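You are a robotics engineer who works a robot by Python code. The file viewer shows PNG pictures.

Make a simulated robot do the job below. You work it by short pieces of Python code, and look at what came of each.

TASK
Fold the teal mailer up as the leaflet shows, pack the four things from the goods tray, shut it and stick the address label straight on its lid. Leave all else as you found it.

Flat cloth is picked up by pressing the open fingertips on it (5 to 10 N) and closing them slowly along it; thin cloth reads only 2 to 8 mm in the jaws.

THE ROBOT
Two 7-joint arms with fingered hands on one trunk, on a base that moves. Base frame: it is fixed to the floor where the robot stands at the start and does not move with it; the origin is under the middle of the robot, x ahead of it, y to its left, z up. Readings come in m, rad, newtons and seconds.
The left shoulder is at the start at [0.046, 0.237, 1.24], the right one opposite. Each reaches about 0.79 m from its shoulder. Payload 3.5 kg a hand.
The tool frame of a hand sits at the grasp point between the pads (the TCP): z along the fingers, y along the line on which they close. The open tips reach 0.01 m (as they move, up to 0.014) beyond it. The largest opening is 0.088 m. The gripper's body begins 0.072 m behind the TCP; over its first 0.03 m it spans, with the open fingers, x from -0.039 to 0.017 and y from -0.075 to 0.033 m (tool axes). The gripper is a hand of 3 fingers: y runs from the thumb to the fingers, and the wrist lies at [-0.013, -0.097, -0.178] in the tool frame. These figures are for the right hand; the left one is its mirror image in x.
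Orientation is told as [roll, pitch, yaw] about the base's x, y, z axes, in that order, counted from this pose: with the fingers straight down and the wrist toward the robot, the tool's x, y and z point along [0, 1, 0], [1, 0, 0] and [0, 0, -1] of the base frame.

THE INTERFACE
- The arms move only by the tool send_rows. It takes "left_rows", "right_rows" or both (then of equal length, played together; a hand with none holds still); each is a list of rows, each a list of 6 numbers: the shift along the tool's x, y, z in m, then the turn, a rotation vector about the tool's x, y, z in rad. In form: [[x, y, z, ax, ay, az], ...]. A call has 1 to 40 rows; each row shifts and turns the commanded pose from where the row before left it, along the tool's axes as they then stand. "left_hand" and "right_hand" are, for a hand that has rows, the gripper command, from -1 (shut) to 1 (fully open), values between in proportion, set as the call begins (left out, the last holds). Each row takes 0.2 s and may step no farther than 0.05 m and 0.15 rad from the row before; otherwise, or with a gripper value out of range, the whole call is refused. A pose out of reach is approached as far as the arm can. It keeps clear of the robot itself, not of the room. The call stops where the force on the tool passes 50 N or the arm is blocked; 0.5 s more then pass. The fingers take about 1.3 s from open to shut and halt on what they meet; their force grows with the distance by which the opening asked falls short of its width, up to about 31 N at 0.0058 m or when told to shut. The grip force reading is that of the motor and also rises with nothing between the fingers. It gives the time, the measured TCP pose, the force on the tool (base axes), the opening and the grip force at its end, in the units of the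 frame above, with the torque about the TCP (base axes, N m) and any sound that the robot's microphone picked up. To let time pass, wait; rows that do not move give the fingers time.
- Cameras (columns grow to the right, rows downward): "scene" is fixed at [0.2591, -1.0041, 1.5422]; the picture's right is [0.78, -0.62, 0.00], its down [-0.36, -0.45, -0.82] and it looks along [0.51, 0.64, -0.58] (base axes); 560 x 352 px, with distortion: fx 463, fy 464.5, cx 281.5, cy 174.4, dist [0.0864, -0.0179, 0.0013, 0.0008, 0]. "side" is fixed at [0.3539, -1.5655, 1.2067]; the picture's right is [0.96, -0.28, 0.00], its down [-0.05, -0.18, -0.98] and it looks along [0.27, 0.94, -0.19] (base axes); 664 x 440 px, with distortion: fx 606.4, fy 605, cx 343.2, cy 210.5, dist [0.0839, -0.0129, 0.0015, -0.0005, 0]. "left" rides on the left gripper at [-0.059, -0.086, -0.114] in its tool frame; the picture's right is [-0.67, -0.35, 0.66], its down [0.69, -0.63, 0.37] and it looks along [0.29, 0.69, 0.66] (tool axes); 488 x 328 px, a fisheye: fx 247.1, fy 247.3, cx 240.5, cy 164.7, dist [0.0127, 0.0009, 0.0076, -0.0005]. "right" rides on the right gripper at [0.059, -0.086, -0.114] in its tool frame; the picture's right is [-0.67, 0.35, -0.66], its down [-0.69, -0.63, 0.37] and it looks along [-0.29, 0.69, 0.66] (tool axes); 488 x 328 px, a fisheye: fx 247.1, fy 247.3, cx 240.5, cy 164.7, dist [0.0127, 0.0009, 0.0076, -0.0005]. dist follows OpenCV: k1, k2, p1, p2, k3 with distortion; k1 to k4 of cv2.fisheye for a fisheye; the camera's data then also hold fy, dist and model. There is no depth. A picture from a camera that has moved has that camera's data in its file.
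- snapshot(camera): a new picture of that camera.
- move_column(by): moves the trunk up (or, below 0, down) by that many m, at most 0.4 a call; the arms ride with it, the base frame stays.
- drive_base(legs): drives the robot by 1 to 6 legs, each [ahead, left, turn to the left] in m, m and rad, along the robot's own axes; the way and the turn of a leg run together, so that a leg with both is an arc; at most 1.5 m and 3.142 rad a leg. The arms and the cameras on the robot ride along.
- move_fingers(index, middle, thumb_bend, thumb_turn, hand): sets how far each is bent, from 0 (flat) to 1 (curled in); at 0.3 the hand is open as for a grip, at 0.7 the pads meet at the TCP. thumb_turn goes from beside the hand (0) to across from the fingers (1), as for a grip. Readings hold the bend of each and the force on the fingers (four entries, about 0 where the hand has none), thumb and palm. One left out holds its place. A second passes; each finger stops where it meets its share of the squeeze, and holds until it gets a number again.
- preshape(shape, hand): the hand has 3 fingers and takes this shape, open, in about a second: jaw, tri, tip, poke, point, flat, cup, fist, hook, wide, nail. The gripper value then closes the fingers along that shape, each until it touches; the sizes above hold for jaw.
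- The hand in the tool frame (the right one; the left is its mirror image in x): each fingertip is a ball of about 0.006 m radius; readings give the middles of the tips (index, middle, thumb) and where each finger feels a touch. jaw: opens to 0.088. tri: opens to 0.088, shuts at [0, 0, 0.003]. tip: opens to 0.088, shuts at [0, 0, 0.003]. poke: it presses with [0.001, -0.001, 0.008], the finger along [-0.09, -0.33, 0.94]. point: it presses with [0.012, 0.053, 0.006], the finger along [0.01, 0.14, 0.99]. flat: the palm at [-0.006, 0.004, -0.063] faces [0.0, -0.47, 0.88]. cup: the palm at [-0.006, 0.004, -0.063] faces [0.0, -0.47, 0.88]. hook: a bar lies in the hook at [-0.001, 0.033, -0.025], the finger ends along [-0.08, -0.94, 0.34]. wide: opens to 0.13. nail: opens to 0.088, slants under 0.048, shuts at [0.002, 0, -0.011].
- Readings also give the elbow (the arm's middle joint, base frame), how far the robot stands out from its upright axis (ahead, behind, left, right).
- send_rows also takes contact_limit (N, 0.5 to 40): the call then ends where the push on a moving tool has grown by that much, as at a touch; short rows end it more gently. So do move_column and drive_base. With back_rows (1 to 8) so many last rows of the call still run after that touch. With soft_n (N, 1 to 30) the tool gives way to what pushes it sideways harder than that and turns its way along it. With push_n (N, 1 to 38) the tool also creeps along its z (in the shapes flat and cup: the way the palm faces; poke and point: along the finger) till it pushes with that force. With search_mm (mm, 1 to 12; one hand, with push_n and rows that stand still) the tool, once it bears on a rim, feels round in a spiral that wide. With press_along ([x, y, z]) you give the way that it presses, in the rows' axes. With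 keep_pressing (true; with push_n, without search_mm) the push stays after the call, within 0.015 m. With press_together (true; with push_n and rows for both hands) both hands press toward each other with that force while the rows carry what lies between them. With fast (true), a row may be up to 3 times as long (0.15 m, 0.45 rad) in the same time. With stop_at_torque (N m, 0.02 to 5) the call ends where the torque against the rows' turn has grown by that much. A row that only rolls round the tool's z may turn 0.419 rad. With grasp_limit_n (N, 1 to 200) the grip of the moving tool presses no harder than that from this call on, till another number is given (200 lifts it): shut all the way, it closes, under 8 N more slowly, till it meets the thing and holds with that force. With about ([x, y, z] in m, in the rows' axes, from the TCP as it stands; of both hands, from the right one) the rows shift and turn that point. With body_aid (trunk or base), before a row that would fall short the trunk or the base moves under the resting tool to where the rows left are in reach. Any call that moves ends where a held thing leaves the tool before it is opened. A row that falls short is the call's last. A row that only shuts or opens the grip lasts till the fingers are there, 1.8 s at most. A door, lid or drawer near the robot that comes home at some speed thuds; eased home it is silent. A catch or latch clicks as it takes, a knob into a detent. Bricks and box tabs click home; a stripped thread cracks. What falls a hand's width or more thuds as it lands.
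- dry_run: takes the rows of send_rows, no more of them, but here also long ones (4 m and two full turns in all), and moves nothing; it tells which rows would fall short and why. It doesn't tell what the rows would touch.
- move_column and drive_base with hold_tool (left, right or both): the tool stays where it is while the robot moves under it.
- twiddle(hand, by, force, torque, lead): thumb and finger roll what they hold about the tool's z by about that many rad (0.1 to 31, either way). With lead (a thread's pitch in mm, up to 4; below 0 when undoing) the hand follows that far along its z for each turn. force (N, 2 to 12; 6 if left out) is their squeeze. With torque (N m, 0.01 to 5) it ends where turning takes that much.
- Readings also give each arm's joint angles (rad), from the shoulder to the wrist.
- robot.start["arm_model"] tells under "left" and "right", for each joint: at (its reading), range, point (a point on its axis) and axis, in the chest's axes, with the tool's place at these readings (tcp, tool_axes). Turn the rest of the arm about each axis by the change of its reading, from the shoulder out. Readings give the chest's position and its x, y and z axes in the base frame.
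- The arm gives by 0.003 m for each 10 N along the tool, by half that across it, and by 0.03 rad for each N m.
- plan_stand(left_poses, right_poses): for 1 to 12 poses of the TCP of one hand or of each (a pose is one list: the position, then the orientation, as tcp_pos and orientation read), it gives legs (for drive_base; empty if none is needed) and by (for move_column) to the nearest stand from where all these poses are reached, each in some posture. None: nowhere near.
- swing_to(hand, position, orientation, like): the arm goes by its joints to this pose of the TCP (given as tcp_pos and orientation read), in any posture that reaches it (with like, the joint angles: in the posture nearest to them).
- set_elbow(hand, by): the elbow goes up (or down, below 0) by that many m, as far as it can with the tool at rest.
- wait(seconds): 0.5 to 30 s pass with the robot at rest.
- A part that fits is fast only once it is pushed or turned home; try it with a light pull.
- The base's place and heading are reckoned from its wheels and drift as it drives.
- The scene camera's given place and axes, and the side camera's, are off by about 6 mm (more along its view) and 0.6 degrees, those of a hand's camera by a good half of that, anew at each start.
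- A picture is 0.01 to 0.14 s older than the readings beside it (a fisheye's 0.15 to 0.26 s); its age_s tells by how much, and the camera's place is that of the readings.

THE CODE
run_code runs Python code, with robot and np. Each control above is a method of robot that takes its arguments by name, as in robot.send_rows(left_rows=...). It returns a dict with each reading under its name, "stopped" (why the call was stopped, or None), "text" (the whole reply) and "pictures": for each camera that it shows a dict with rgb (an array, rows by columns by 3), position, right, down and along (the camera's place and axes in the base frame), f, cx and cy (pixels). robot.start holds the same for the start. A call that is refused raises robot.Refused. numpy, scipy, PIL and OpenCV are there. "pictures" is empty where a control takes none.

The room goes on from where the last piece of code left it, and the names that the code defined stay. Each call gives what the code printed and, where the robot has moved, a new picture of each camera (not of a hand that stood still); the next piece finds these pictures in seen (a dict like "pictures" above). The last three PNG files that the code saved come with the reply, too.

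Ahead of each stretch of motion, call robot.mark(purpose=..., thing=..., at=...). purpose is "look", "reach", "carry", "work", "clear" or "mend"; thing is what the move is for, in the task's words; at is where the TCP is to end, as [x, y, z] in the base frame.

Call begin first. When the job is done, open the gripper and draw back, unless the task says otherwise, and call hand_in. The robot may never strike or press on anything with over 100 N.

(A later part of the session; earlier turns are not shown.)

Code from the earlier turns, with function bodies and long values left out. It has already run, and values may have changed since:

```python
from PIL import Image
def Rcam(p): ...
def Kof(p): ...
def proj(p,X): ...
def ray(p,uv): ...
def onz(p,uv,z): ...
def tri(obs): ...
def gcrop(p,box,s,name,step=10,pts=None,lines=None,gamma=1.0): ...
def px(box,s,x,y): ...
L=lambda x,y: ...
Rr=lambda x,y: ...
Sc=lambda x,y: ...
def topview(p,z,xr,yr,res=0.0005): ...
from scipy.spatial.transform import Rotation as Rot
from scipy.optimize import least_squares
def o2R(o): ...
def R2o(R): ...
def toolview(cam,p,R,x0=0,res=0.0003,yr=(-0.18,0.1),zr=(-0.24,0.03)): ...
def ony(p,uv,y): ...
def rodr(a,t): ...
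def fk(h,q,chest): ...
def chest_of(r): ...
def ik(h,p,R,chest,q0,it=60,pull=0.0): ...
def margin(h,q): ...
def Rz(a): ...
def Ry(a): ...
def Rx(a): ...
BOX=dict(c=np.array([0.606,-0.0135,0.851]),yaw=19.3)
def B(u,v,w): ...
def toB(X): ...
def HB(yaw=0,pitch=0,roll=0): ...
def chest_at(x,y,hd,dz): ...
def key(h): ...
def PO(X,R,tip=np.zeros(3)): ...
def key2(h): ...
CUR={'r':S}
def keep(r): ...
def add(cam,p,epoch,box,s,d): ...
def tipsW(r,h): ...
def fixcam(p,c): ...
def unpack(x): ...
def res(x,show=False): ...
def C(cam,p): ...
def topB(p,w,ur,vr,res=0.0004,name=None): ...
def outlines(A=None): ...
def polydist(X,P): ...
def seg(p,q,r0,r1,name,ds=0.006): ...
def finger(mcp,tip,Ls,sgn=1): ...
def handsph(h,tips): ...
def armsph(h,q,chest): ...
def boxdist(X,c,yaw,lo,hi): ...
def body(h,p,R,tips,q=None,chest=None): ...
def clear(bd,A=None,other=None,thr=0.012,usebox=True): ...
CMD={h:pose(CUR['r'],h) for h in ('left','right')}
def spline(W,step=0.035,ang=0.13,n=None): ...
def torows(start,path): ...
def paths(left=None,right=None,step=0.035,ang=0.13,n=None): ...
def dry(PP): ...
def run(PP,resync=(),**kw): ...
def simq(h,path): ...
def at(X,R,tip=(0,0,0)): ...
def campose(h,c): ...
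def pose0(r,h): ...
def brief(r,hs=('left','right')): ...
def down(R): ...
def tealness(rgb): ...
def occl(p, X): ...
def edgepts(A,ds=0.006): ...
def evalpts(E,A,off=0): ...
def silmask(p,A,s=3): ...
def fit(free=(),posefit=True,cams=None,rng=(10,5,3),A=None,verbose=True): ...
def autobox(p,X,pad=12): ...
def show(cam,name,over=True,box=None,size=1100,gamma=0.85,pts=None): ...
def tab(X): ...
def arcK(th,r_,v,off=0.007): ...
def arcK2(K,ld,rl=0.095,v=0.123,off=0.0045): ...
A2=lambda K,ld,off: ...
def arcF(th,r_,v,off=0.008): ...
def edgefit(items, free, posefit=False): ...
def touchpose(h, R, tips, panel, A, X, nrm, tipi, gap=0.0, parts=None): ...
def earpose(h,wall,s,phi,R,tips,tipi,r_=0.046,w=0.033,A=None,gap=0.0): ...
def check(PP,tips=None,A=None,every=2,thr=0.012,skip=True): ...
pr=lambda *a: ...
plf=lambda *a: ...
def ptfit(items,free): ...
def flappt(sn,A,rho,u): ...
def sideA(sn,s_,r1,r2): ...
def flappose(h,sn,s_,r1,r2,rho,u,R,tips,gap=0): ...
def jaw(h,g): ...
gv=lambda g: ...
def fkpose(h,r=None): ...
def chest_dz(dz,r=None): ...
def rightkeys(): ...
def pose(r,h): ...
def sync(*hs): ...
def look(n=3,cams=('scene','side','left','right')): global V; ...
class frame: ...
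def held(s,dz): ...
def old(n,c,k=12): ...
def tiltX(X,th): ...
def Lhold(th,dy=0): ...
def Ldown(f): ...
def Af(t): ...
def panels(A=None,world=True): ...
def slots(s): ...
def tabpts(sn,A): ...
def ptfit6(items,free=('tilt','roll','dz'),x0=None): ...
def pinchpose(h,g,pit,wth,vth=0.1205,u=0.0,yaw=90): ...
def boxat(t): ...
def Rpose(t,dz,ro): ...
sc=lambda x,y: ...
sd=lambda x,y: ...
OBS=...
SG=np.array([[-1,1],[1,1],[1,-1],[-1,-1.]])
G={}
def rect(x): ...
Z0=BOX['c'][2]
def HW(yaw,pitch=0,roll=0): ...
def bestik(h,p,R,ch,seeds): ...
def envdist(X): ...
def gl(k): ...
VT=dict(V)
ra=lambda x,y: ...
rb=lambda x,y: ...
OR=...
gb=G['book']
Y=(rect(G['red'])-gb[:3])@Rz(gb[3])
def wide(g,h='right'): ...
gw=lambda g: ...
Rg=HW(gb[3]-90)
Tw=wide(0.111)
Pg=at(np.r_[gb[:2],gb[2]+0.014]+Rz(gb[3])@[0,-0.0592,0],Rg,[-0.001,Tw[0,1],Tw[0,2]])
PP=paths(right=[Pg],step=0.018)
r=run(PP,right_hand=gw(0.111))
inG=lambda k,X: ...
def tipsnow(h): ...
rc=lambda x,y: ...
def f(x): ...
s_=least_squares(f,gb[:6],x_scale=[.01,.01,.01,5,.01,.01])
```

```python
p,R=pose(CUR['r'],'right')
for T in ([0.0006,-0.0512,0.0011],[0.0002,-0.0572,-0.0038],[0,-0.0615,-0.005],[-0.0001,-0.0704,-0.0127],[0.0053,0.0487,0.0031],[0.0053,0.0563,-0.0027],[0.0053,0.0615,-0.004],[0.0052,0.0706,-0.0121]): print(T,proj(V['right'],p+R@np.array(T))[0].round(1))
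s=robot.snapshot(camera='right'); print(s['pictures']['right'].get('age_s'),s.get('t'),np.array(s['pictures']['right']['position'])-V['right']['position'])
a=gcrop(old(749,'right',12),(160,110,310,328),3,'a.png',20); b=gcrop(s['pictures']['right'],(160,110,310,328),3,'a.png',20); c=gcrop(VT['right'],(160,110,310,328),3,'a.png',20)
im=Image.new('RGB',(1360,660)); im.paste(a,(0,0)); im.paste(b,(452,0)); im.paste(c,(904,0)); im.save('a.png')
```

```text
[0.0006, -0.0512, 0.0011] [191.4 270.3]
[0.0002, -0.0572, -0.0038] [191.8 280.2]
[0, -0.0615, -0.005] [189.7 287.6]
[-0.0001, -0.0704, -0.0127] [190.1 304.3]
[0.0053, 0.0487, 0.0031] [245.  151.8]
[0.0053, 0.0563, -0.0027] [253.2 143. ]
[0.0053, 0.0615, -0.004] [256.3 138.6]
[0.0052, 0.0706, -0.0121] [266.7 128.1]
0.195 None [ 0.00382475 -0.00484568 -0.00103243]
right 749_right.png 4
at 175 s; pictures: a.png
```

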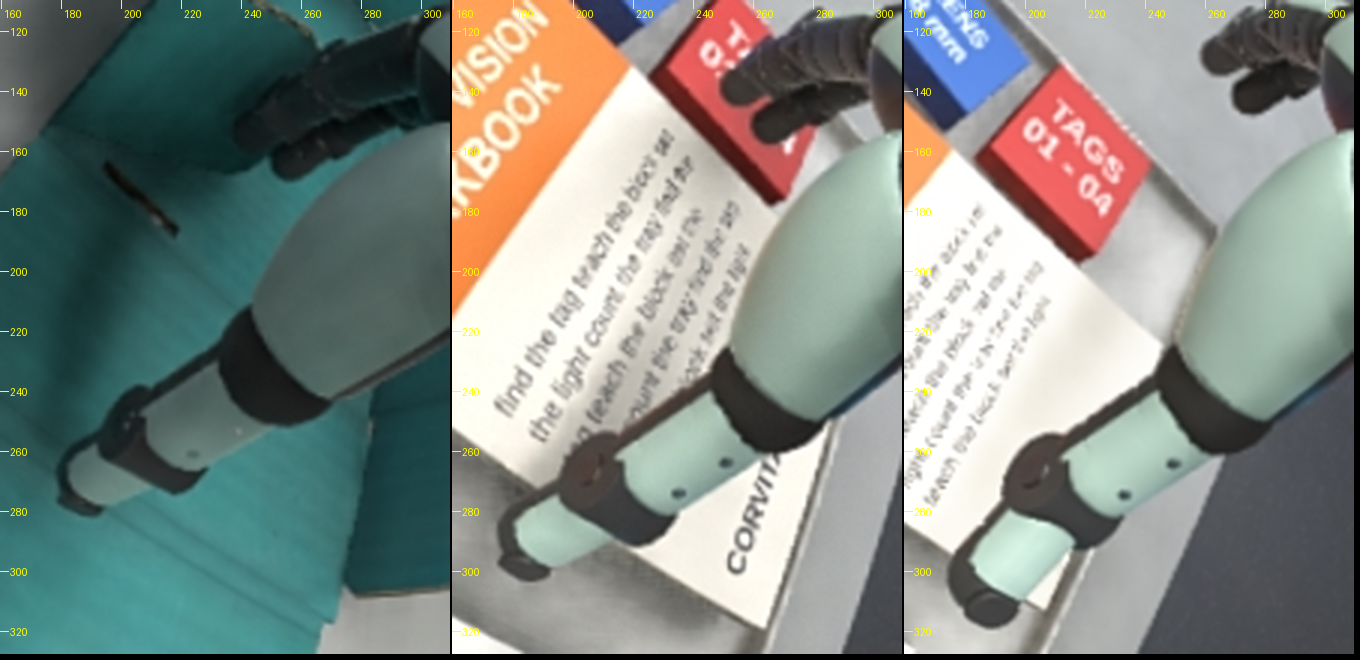

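```python
r=keep(robot.wait(seconds=0.5)); print(r['t'],r['right_fingertips'],r['right_opening'],r['right_bend'])
print('tips in book frame',inG('book',tipsW(r,'right')).tolist())
look(5,('right','scene','side')); gcrop(V['right'],(60,60,400,328),3.4,'a.png',20,lines=[gl(k) for k in G],pts=tipsW(r,'right'))
```

```text
175.5 [[0.0056, 0.061, -0.0056], [-0.0095, 0.0625, -0.0044], [-0.0001, -0.0605, -0.0046]] 0.1108 [0.22, 0.22, 0.0, 1.0]
tips in book frame [[5.9, -57.8, 14.5], [-9.2, -59.3, 13.3], [0.4, 63.7, 13.6]]
at 175 s; pictures: scene, side, a.png
```

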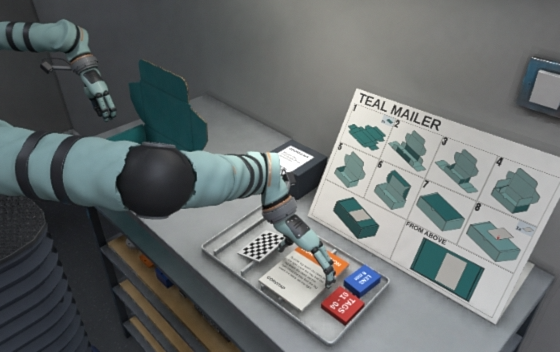

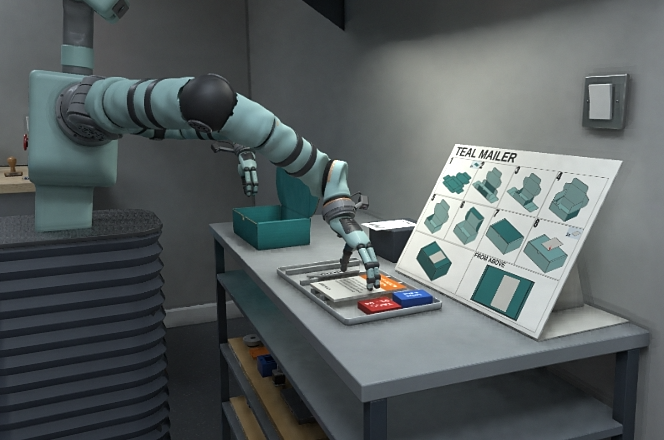

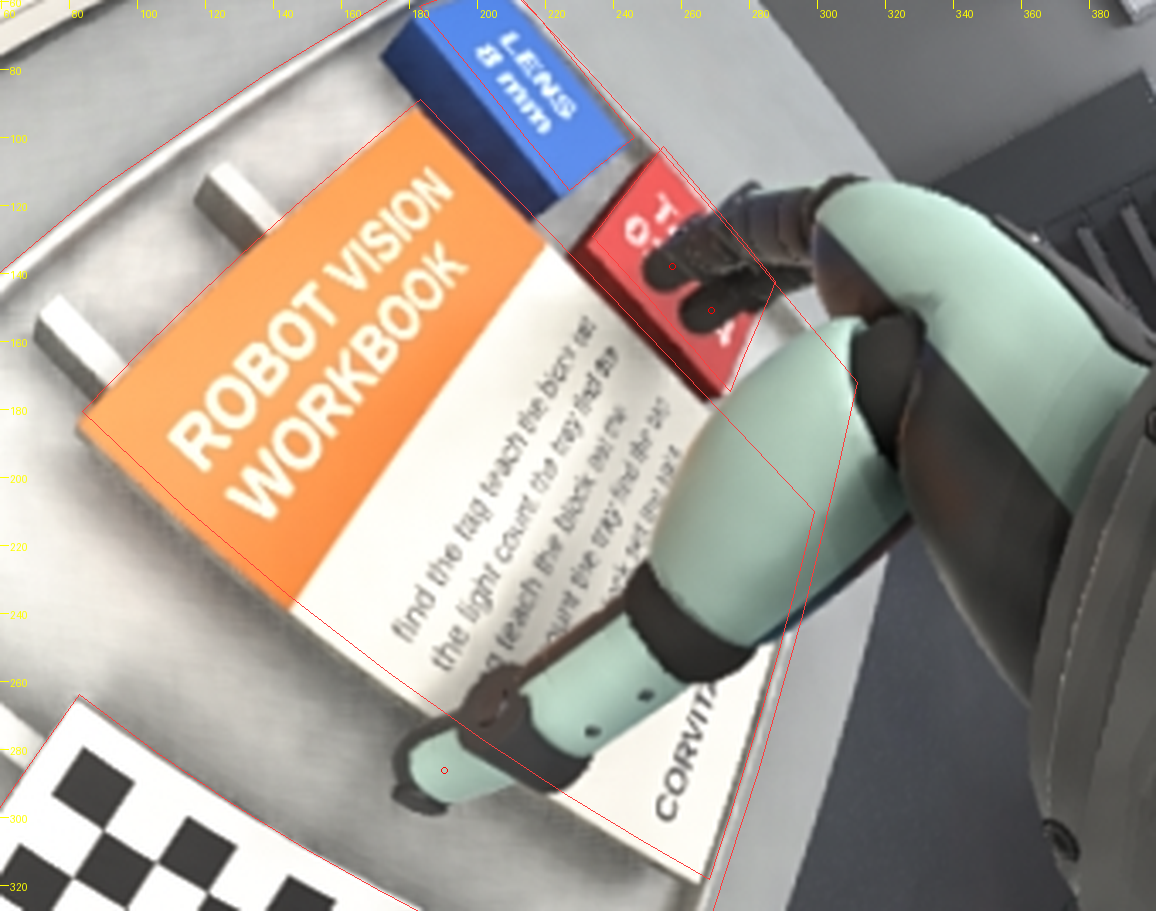

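```python
p,R=CMD['right']; Pg=(p+Rz(gb[3])@np.array([0,-0.0018,0])+np.array([0,0,-0.0185]),R)
robot.mark(purpose='reach',thing='workbook in the goods tray',at=[float(x) for x in Pg[0]])
r=run(paths(right=[Pg],n=3)); print('tips in book frame',inG('book',tipsW(r,'right')).tolist())
look(4,('right','scene','side')); gcrop(V['scene'],(250,215,380,330),8,'b.png',10,pts=tipsW(r,'right')); gcrop(V['side'],(300,240,420,320),9,'c.png',10,pts=tipsW(r,'right')); gcrop(V['right'],(140,60,400,328),4,'a.png',20,pts=tipsW(r,'right'))
```

```text
t 176.5 stopped: None
  right box [ -10.  -531.9   13.2] err [-1.2  0.  -0.7] 0.2 Fbox [0.3 0.1 0.9] open 0.1108 ff [0.0, 0.5, 0.1, 0.0, 0.1, 0.0] q [1.171, 1.414, -1.569, 1.555, 1.475, -1.548, 2.639] elb [0.4259, -0.5434, 1.1907]
    tips box [[-3.9, -592.9, 18.8], [-19.0, -594.5, 17.6], [-10.5, -471.4, 17.8]] bend [0.22, 0.22, 0.0, 1.0]
  > right_touch: [-, [-0.0126, 0.0675, -0.0035], -]
tips in book frame [[5.2, -60.5, -3.7], [-9.9, -61.9, -4.9], [-0.1, 61.0, -4.6]]
at 176 s; pictures: scene, right, side, b.png, c.png, a.png
```

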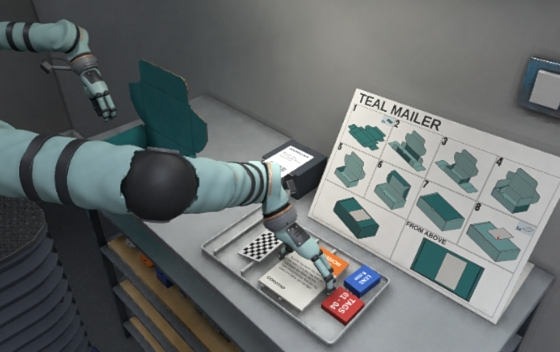

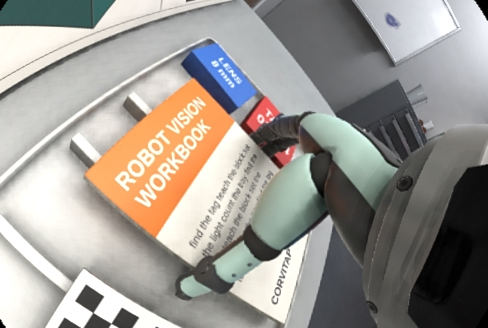

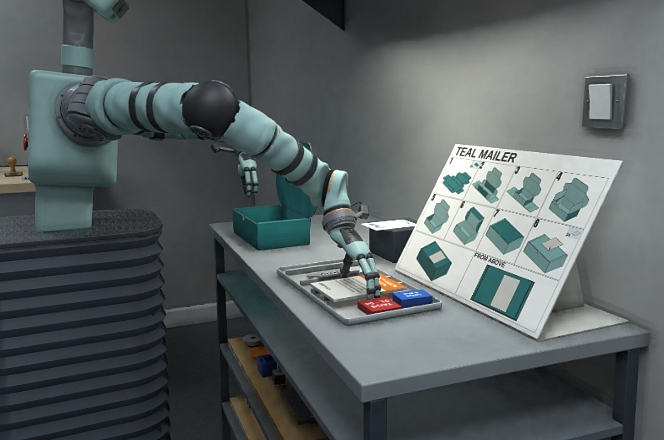

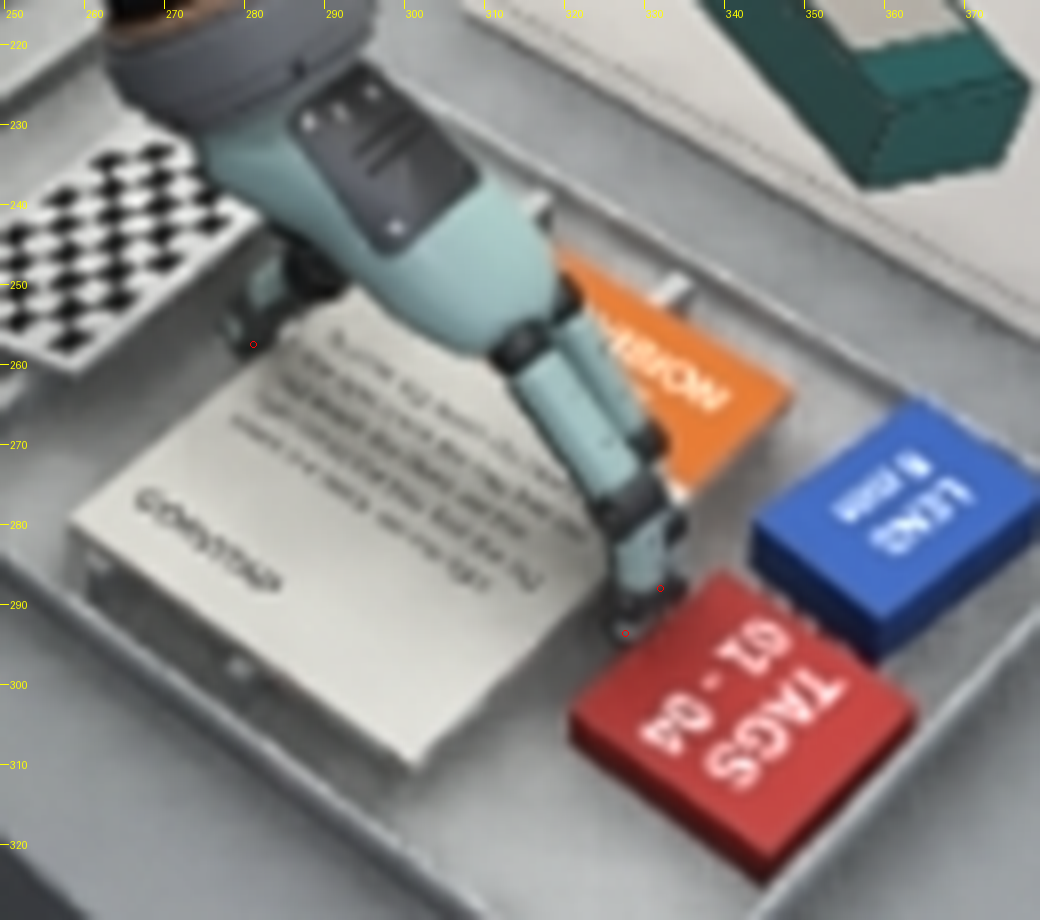

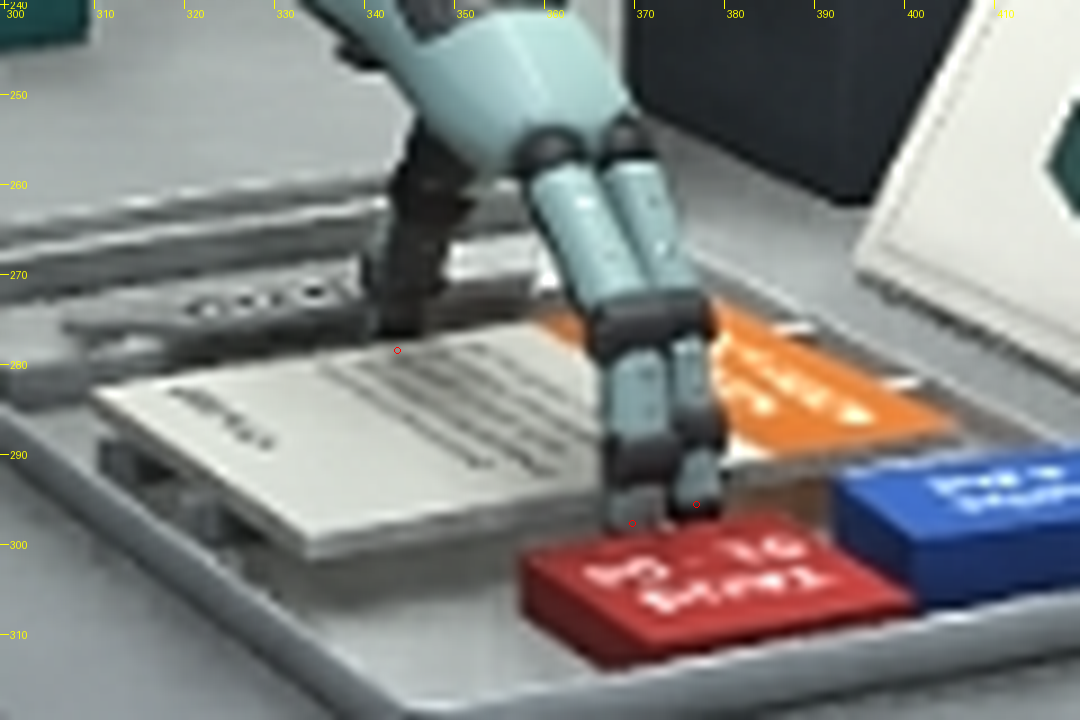

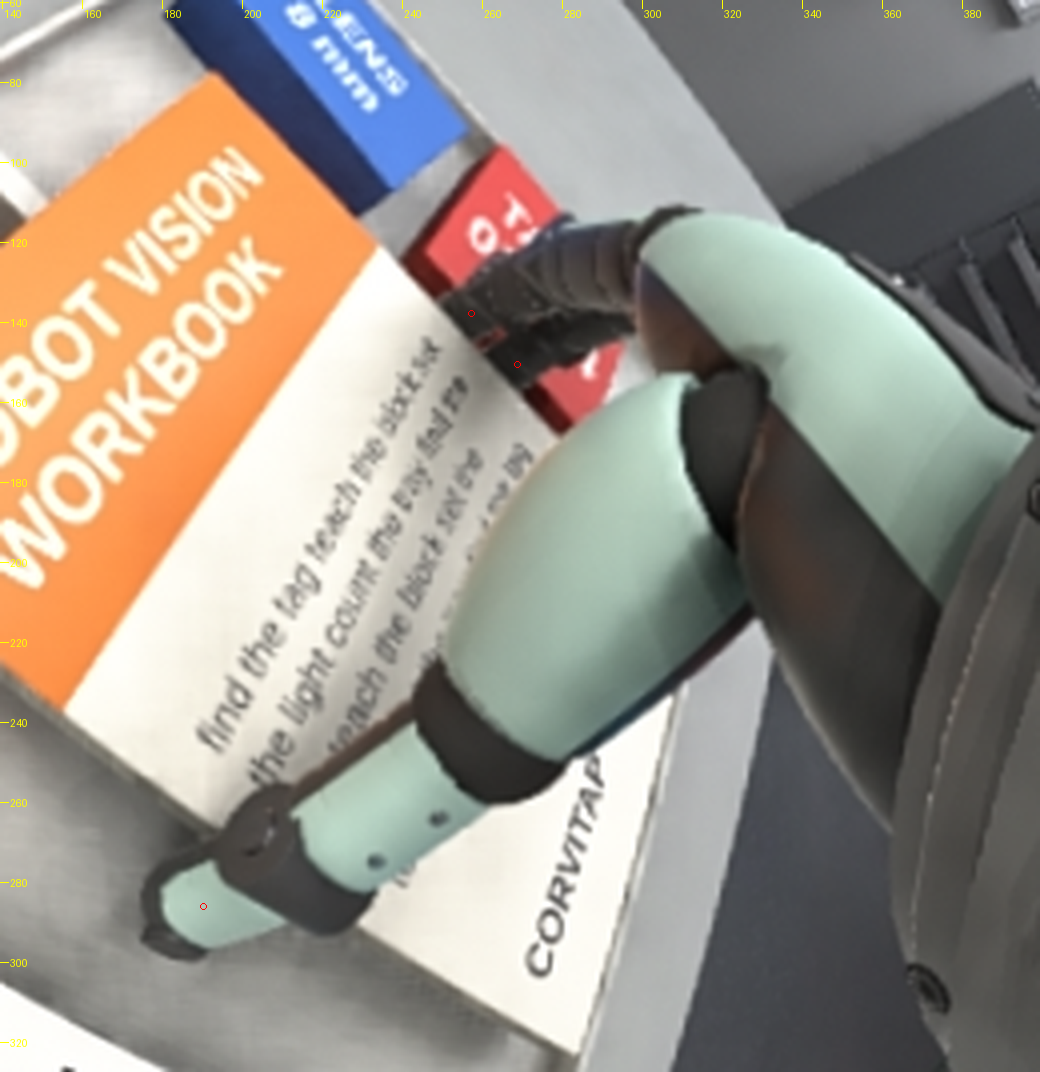

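```python
r=run({'right':[CMD['right']]},right_hand=-1,grasp_limit_n=12); print(r['right_grip_force'],r['right_fingertips'])
print('tips',inG('book',tipsW(r,'right')).tolist()); p,R=pose(r,'right'); print('touch',[None if t is None else inG('book',p+R@np.array(t)).tolist() for t in r['right_touch']])
```

```text
t 177.4 stopped: None
  right box [  -9.9 -531.7   12.9] err [-1.1  0.2 -0.9] 0.2 Fbox [-0.9  0.6 -0.3] open 0.1051 ff [5.8, 1.3, 0.0, 0.0, 7.1, 0.0] q [1.171, 1.414, -1.569, 1.555, 1.475, -1.546, 2.639] elb [0.4259, -0.5434, 1.1907]
    tips box [[-4.5, -588.9, 13.7], [-18.5, -588.4, 12.0], [-10.3, -473.5, 16.7]] bend [0.26, 0.26, 0.0, 1.0]
  > right_touch: [[0.006, 0.0521, -0.0087], [-0.0084, 0.0515, -0.0033], [0.0004, -0.0525, -0.0094]]
11.8 [[0.0049, 0.0572, -0.0009], [-0.009, 0.0566, 0.0008], [0.0, -0.0583, -0.0037]]
tips [[4.6, -56.5, -8.7], [-9.3, -55.9, -10.4], [0.1, 59.0, -5.7]]
touch [[5.7, -51.4, -0.9], [-8.7, -50.8, -6.3], [0.5, 53.2, 0.0]]
at 177 s; pictures: scene, right, side
```

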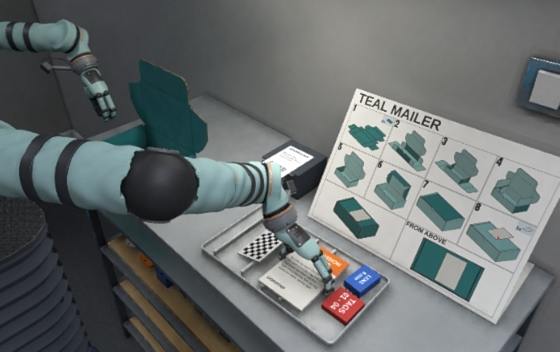

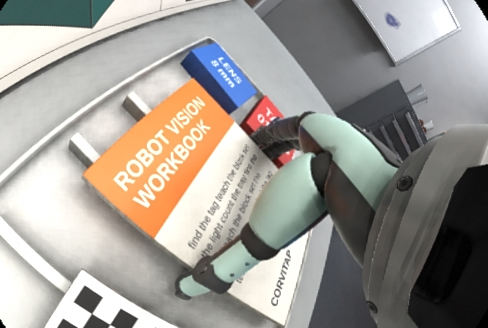

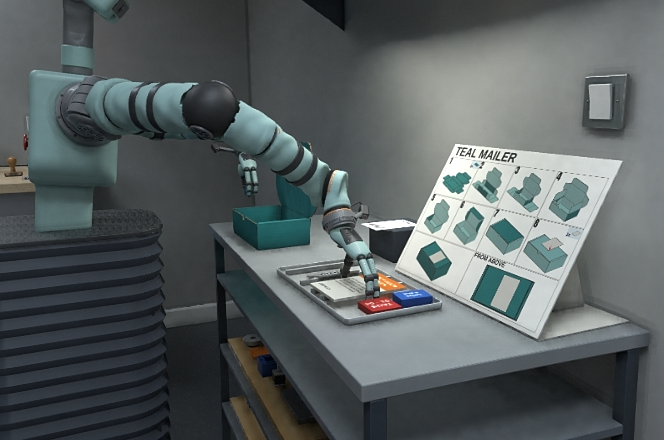

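```python
Tb=np.array(r['right_fingertips']); p,R=CMD['right']; INTRAY=['card','red','blue']
Rb=HB(0,-22); Pplace=at(B(-0.0485,0.0,0.0125),Rb,Tb[2]); print(toB(Pplace[0]),toB(Pplace[0]+Tb@Rb.T).round(4).tolist())
Pover=(B(0.000,0,0.115),Rb)
W=[(p+np.array([0,0.001,0.035]),R),(p+np.array([-0.012,0.03,0.085]),Rz(8)@R),(np.array([0.625,-0.33,Z0+0.128]),HW(-35,-8)),(B(-0.008,-0.14,0.128),HB(-8,-18)),Pover]
PP=paths(right=W,step=0.035,ang=0.11); print(len(PP['right'])); check(PP,every=2,thr=0.015); dry(PP)
print(clear(body('right',*Pplace,Tb),None,None,0.015))
```

```text
[ 6.94086312e-03 -8.44275198e-18  3.09089841e-02] [[0.0596, 0.0049, 0.0532], [0.0597, -0.009, 0.0514], [-0.0485, -0.0, 0.0125]]
19
0 right m0.38 e0.000 
2 right m0.41 e0.000 
4 right m0.37 e0.000 
6 right m0.26 e0.000 
8 right m0.16 e0.000 
10 right m0.12 e0.000 
12 right m0.12 e0.000 
14 right m0.15 e0.000 
16 right m0.26 e0.000 
18 right m0.41 e0.000 
every row is in reach
right fingertips at the last pose, as now bent (base frame): [[0.658, -0.003, 0.977], [0.66, -0.016, 0.975], [0.552, -0.025, 0.936]]
thumb2~base:4 index3~K:5 middle3~K:5 thumb1~F:5 thumb2~table:6 middle2~K:8 middle2~lid:8 middle3~lid:8 thumb2~F:9 index3~lid:10 index2~K:13 index2~lid:13
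at 177 s; pictures: scene, side
```

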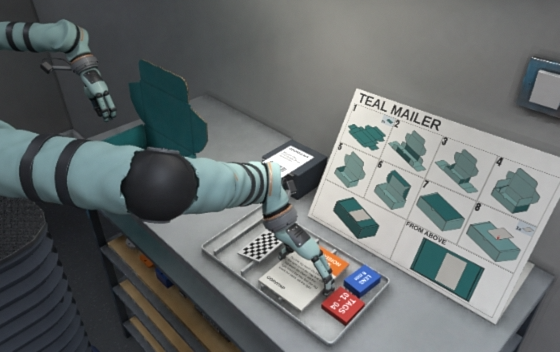

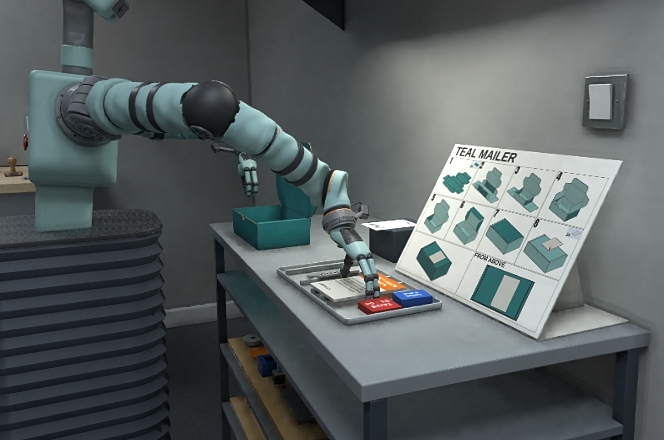

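```python
robot.mark(purpose='carry',thing='workbook into the teal mailer',at=[float(x) for x in Pplace[0]])
r=run(PP); print(r['right_fingertips'],r['right_grip_force'])
look(5); fit(('K',),rng=(6,4,3))
show('right','a.png',True,(0,0,488,328),1200,gamma=0.7); show('left','b.png',True,(0,0,488,328),1200,gamma=0.7); show('side','c.png',True,(205,120,335,265),900)
```

```text
t 181.7 stopped: None
  right box [  1.5   3.7 113. ] err [ 1.5  3.7 -2. ] 0.3 Fbox [-0.2  0.1  0. ] open 0.1014 ff [7.3, 3.8, 0.0, 0.0, 11.2, 0.1] q [1.459, 0.567, -1.525, 2.108, 1.04, -2.103, 2.595] elb [0.5416, -0.3174, 1.1504]
    tips box [[54.3, 8.5, 135.1], [52.3, -5.5, 134.3], [-53.7, 3.4, 94.2]] bend [0.26, 0.27, 0.04, 0.99]
  > right_touch: [[0.0045, 0.0519, -0.0076], [-0.0092, 0.0516, -0.0032], [-0.0004, -0.053, -0.0055]]
[[0.0049, 0.0572, -0.0009], [-0.0091, 0.055, -0.0008], [-0.0003, -0.0582, -0.0031]] 11.8
fit [ 0.6066 -0.0157  0.8407] 9.14 {'K': (np.float64(84.2), np.float64(0.1))} n [('scene', 227), ('side', 344), ('left', 208), ('right', 68)] rms 0.63
a.png right (0, 0, 488, 328) 2.459
b.png left (0, 0, 488, 328) 2.459
c.png side (205, 120, 335, 265) 6.207
at 182 s; pictures: scene, right, side, a.png, b.png, c.png
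```

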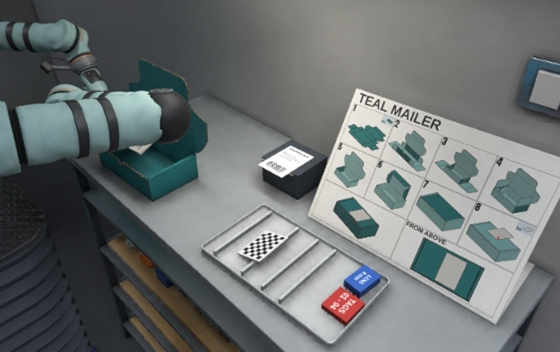

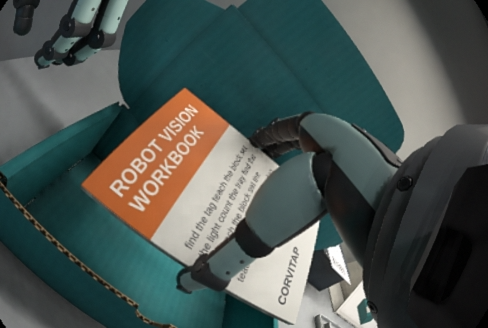

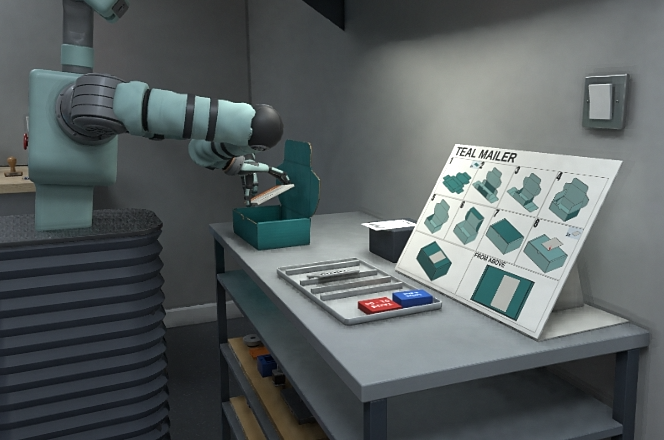

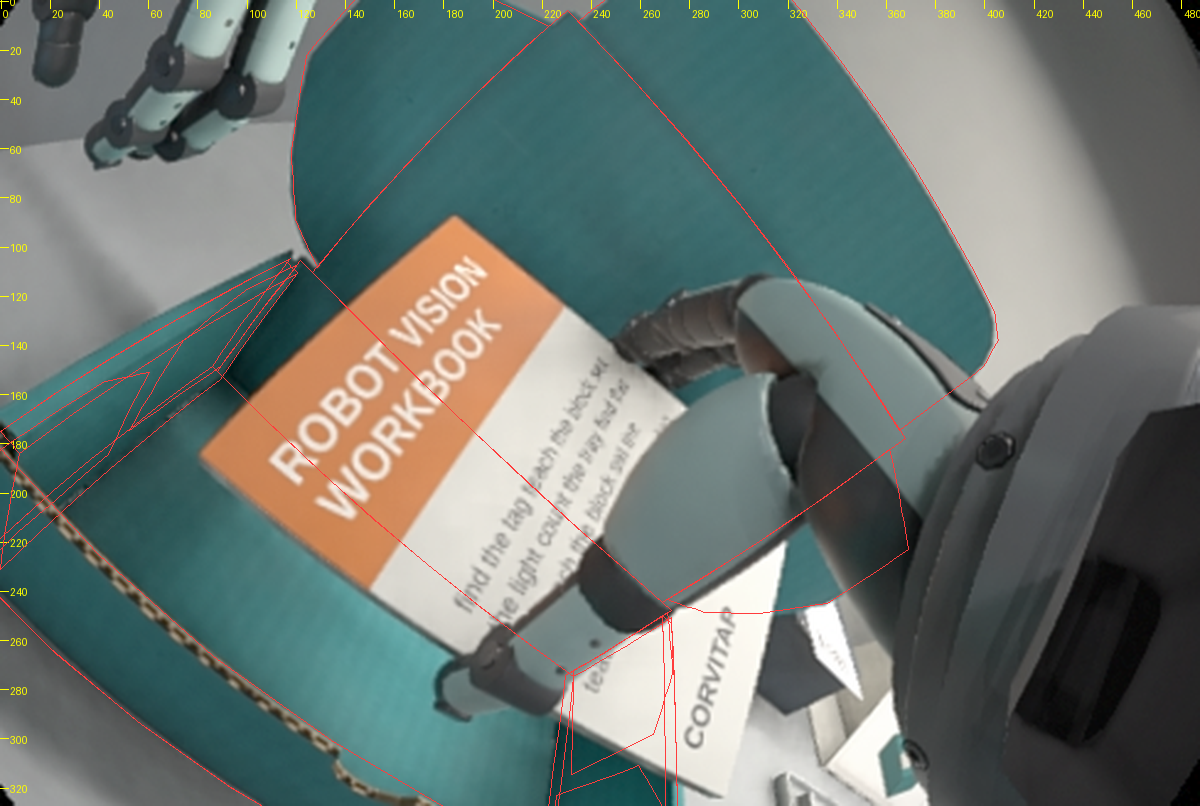

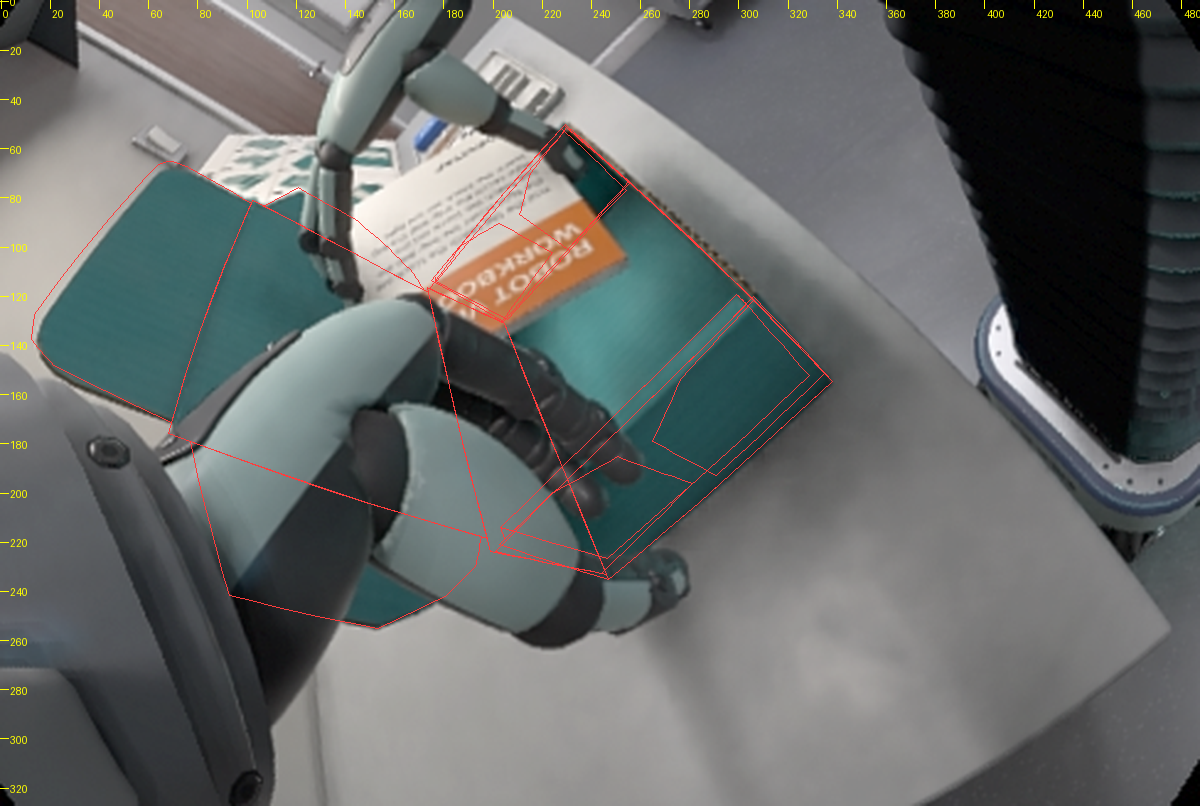

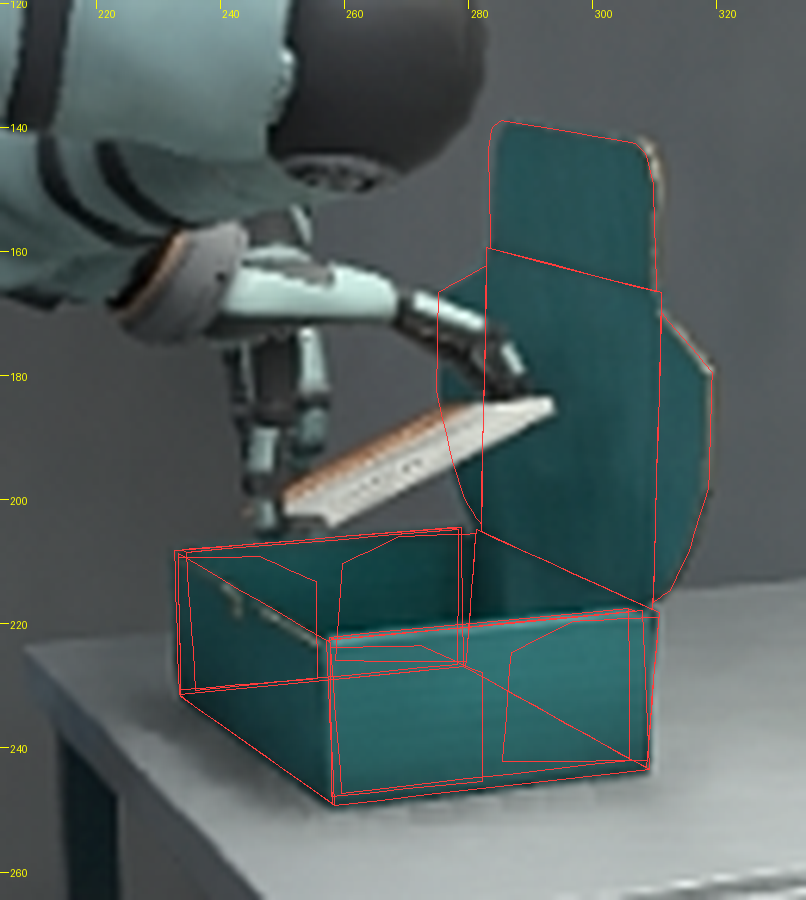

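```python
def pnp(cam,obs,size,R_init,c_init):
    def X(x): return (np.c_[SG*np.array(size)/2,np.zeros(4)]@(Rot.from_rotvec(x[3:]).as_matrix()@R_init).T)+c_init+x[:3]
    f=lambda x:np.r_[np.concatenate([proj(V[c],X(x)[i])[0]-uv for c,i,uv in obs]),x[:3]*100,x[3:]*2]
    s_=least_squares(f,np.zeros(6)); return X(s_.x),s_.fun[:-6].round(1)
p,R=pose(CUR['r'],'right'); Ri=np.c_[R[:,0],-R[:,1],-R[:,2]]
Xb,e=pnp('right',[('right',1,(81,184)),('right',2,(184.5,87)),('right',0,(293,324)),('left',1,(254,105)),('side',3,(293.3,184)),('side',0,(257.5,202.7))],(0.147,0.105),Ri,p+R@[0,0,-0.008]); print(toB(Xb).round(4),e)
XbT=(Xb-p)@R; print(XbT.round(4))
```

```text
[[-0.0518 -0.0709  0.1073]
 [-0.0445  0.0746  0.0876]
 [ 0.0525  0.0752  0.1279]
 [ 0.0452 -0.0703  0.1475]] [-0.4 -0.1  0.5 -0.1  0.6  0.1  0.7  0.3  0.9  0.6  0.3  0.5]
[[-0.0734 -0.0515 -0.0142]
 [ 0.0722 -0.0518  0.0063]
 [ 0.0726  0.0532  0.0051]
 [-0.073   0.0535 -0.0154]]
at 182 s; pictures: none, as the robot has not moved
```

```python
Tb=np.array(CUR['r']['right_fingertips']); err=pose(CUR['r'],'right')[0]-CMD['right'][0]
Rb2=HB(0,-22)@Ry(6.5); Pp=at(B(-0.0485,0.0,0.0125),Rb2,Tb[2]); print(toB(Pp[0]+XbT@Rb2.T).round(4)); Pp=(Pp[0]-err,Rb2)
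Pm=(Pp[0]+Rz(BOX['yaw'])@np.array([0.0015,0,0.055]),HB(0,-22)@Ry(4))
PP=paths(right=[Pm,Pp],step=0.012); print(len(PP['right']))
r=run(PP); print(r['right_fingertips'],r['right_grip_force'])
look(4); show('right','a.png',True,(0,0,488,328),1200,gamma=0.6); show('left','b.png',True,(130,0,380,260),1100,gamma=0.6)
```

```text
[[-0.0433 -0.0739  0.0176]
 [-0.0421  0.0731  0.0139]
 [ 0.0548  0.0733  0.0544]
 [ 0.0536 -0.0736  0.0581]]
7
t 184.3 stopped: None
  right box [ 5.1 -1.1 31.9] err [-0.   1.9 -1.5] 0.1 Fbox [-0.  -0.3 -1. ] open 0.1014 ff [8.5, 4.3, 0.1, 0.0, 12.8, 0.0] q [1.323, 0.562, -1.679, 1.993, 0.646, -1.803, 2.595] elb [0.532, -0.3316, 1.1034]
    tips box [[57.5, 3.6, 54.8], [56.1, -10.3, 52.4], [-48.8, -0.4, 12.6]] bend [0.26, 0.27, 0.04, 0.99]
  > right_touch: [[0.0062, 0.0524, -0.0074], [-0.0096, 0.0519, -0.0024], [0.0006, -0.052, -0.0064]]
[[0.0049, 0.0572, -0.0009], [-0.0091, 0.055, -0.0008], [0.0009, -0.0572, -0.0022]] 11.9
a.png right (0, 0, 488, 328) 2.459
b.png left (130, 0, 380, 260) 4.231
at 184 s; pictures: scene, right, side, a.png, b.png
```

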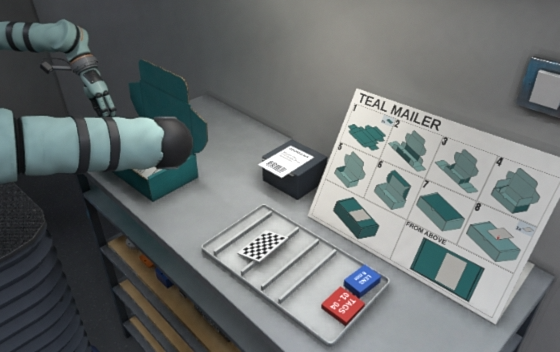

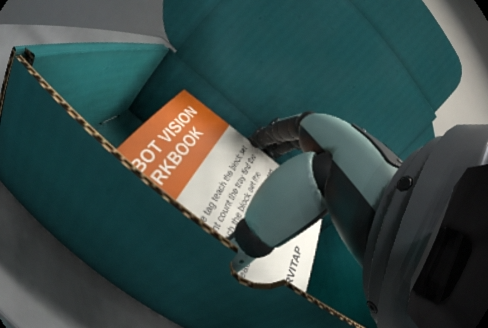

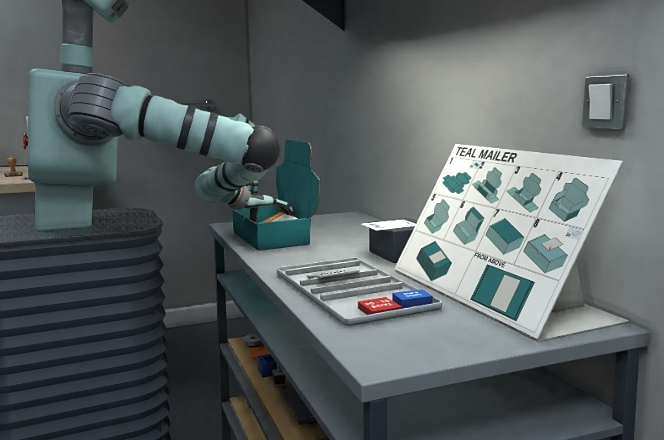

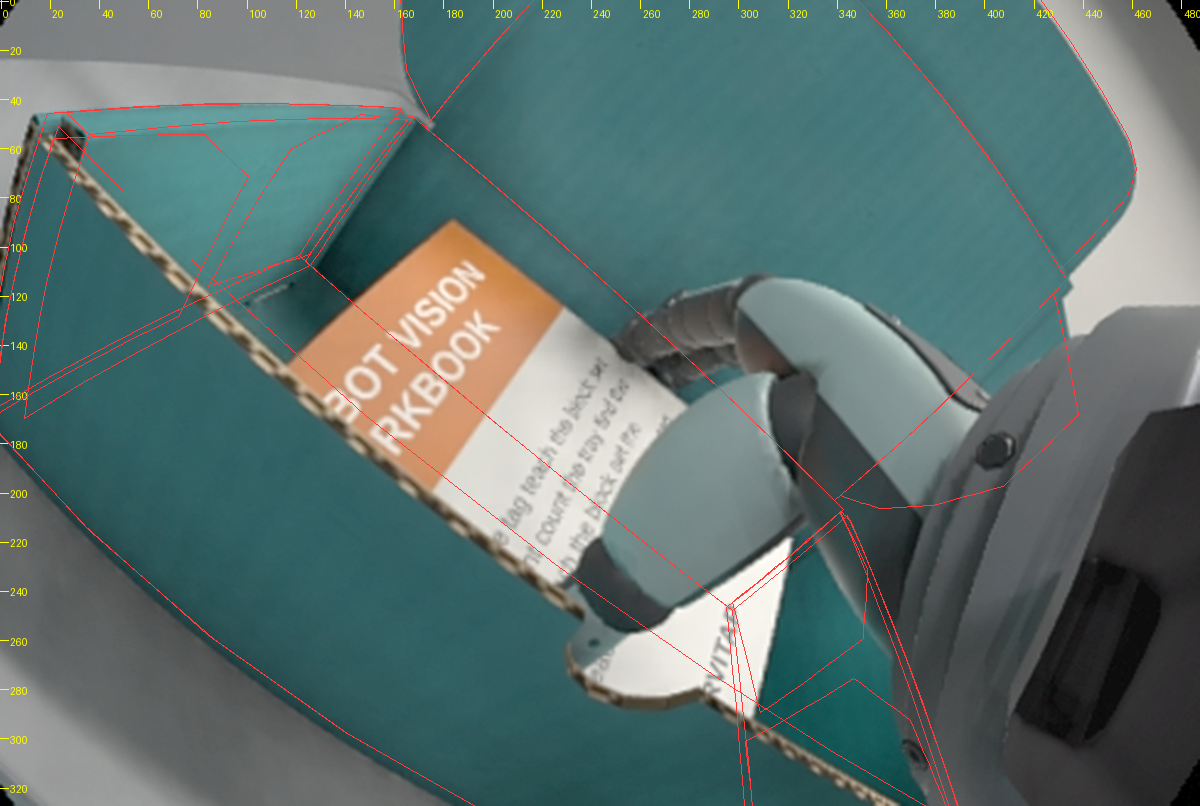

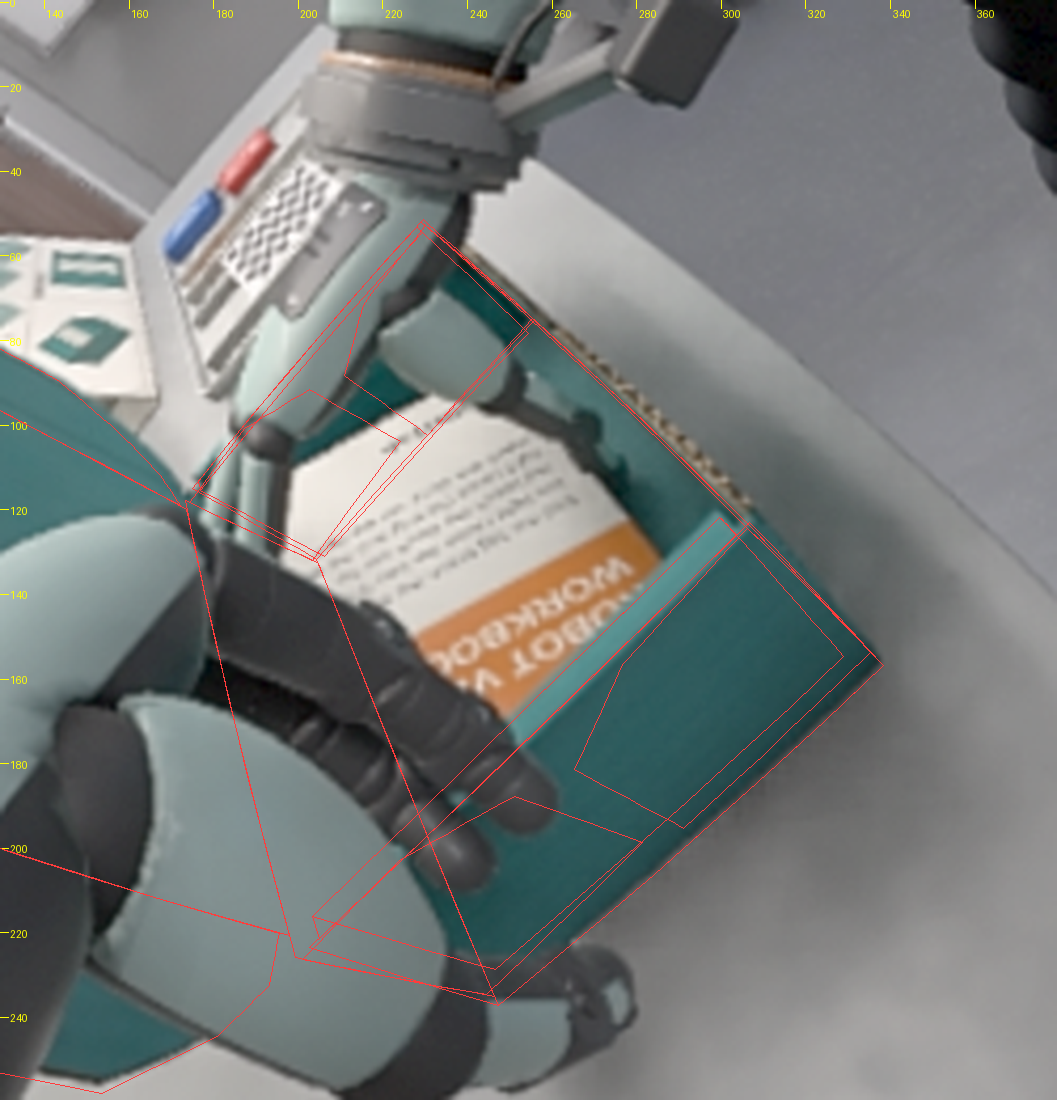

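```python
robot.mark(purpose='clear',thing='workbook',at=[float(x) for x in B(0,0,0.11)])
p,R=CMD['right']; Pq=(p+np.array([0,0,-0.002]),R)
r=run({'right':[Pq]*3},right_hand=gw(0.112)); print(r['right_fingertips'],r['right_grip_force'])
look(4); show('right','a.png',False,(0,0,488,328),1200,gamma=0.6); show('left','b.png',False,(130,0,380,260),1100,gamma=0.6)
```

```text
t 185.3 stopped: None
  right box [ 5.8 -1.8 30.5] err [ 0.7  1.3 -1. ] 0.1 Fbox [-0.4 -0.2 -0.1] open 0.1129 ff [0.1, 0.2, 0.0, 0.1, 0.0, 0.0] q [1.321, 0.562, -1.681, 1.988, 0.641, -1.798, 2.594] elb [0.5307, -0.3306, 1.1049]
    tips box [[61.0, 3.5, 60.3], [61.6, -10.8, 55.7], [-53.8, -2.7, 13.0]] bend [0.22, 0.22, 0.0, 1.0]
[[0.0061, 0.0623, -0.0062], [-0.0086, 0.0612, -0.0034], [-0.0004, -0.0618, -0.0063]] 0.1
a.png right (0, 0, 488, 328) 2.459
b.png left (130, 0, 380, 260) 4.231
at 185 s; pictures: scene, right, side, a.png, b.png
```

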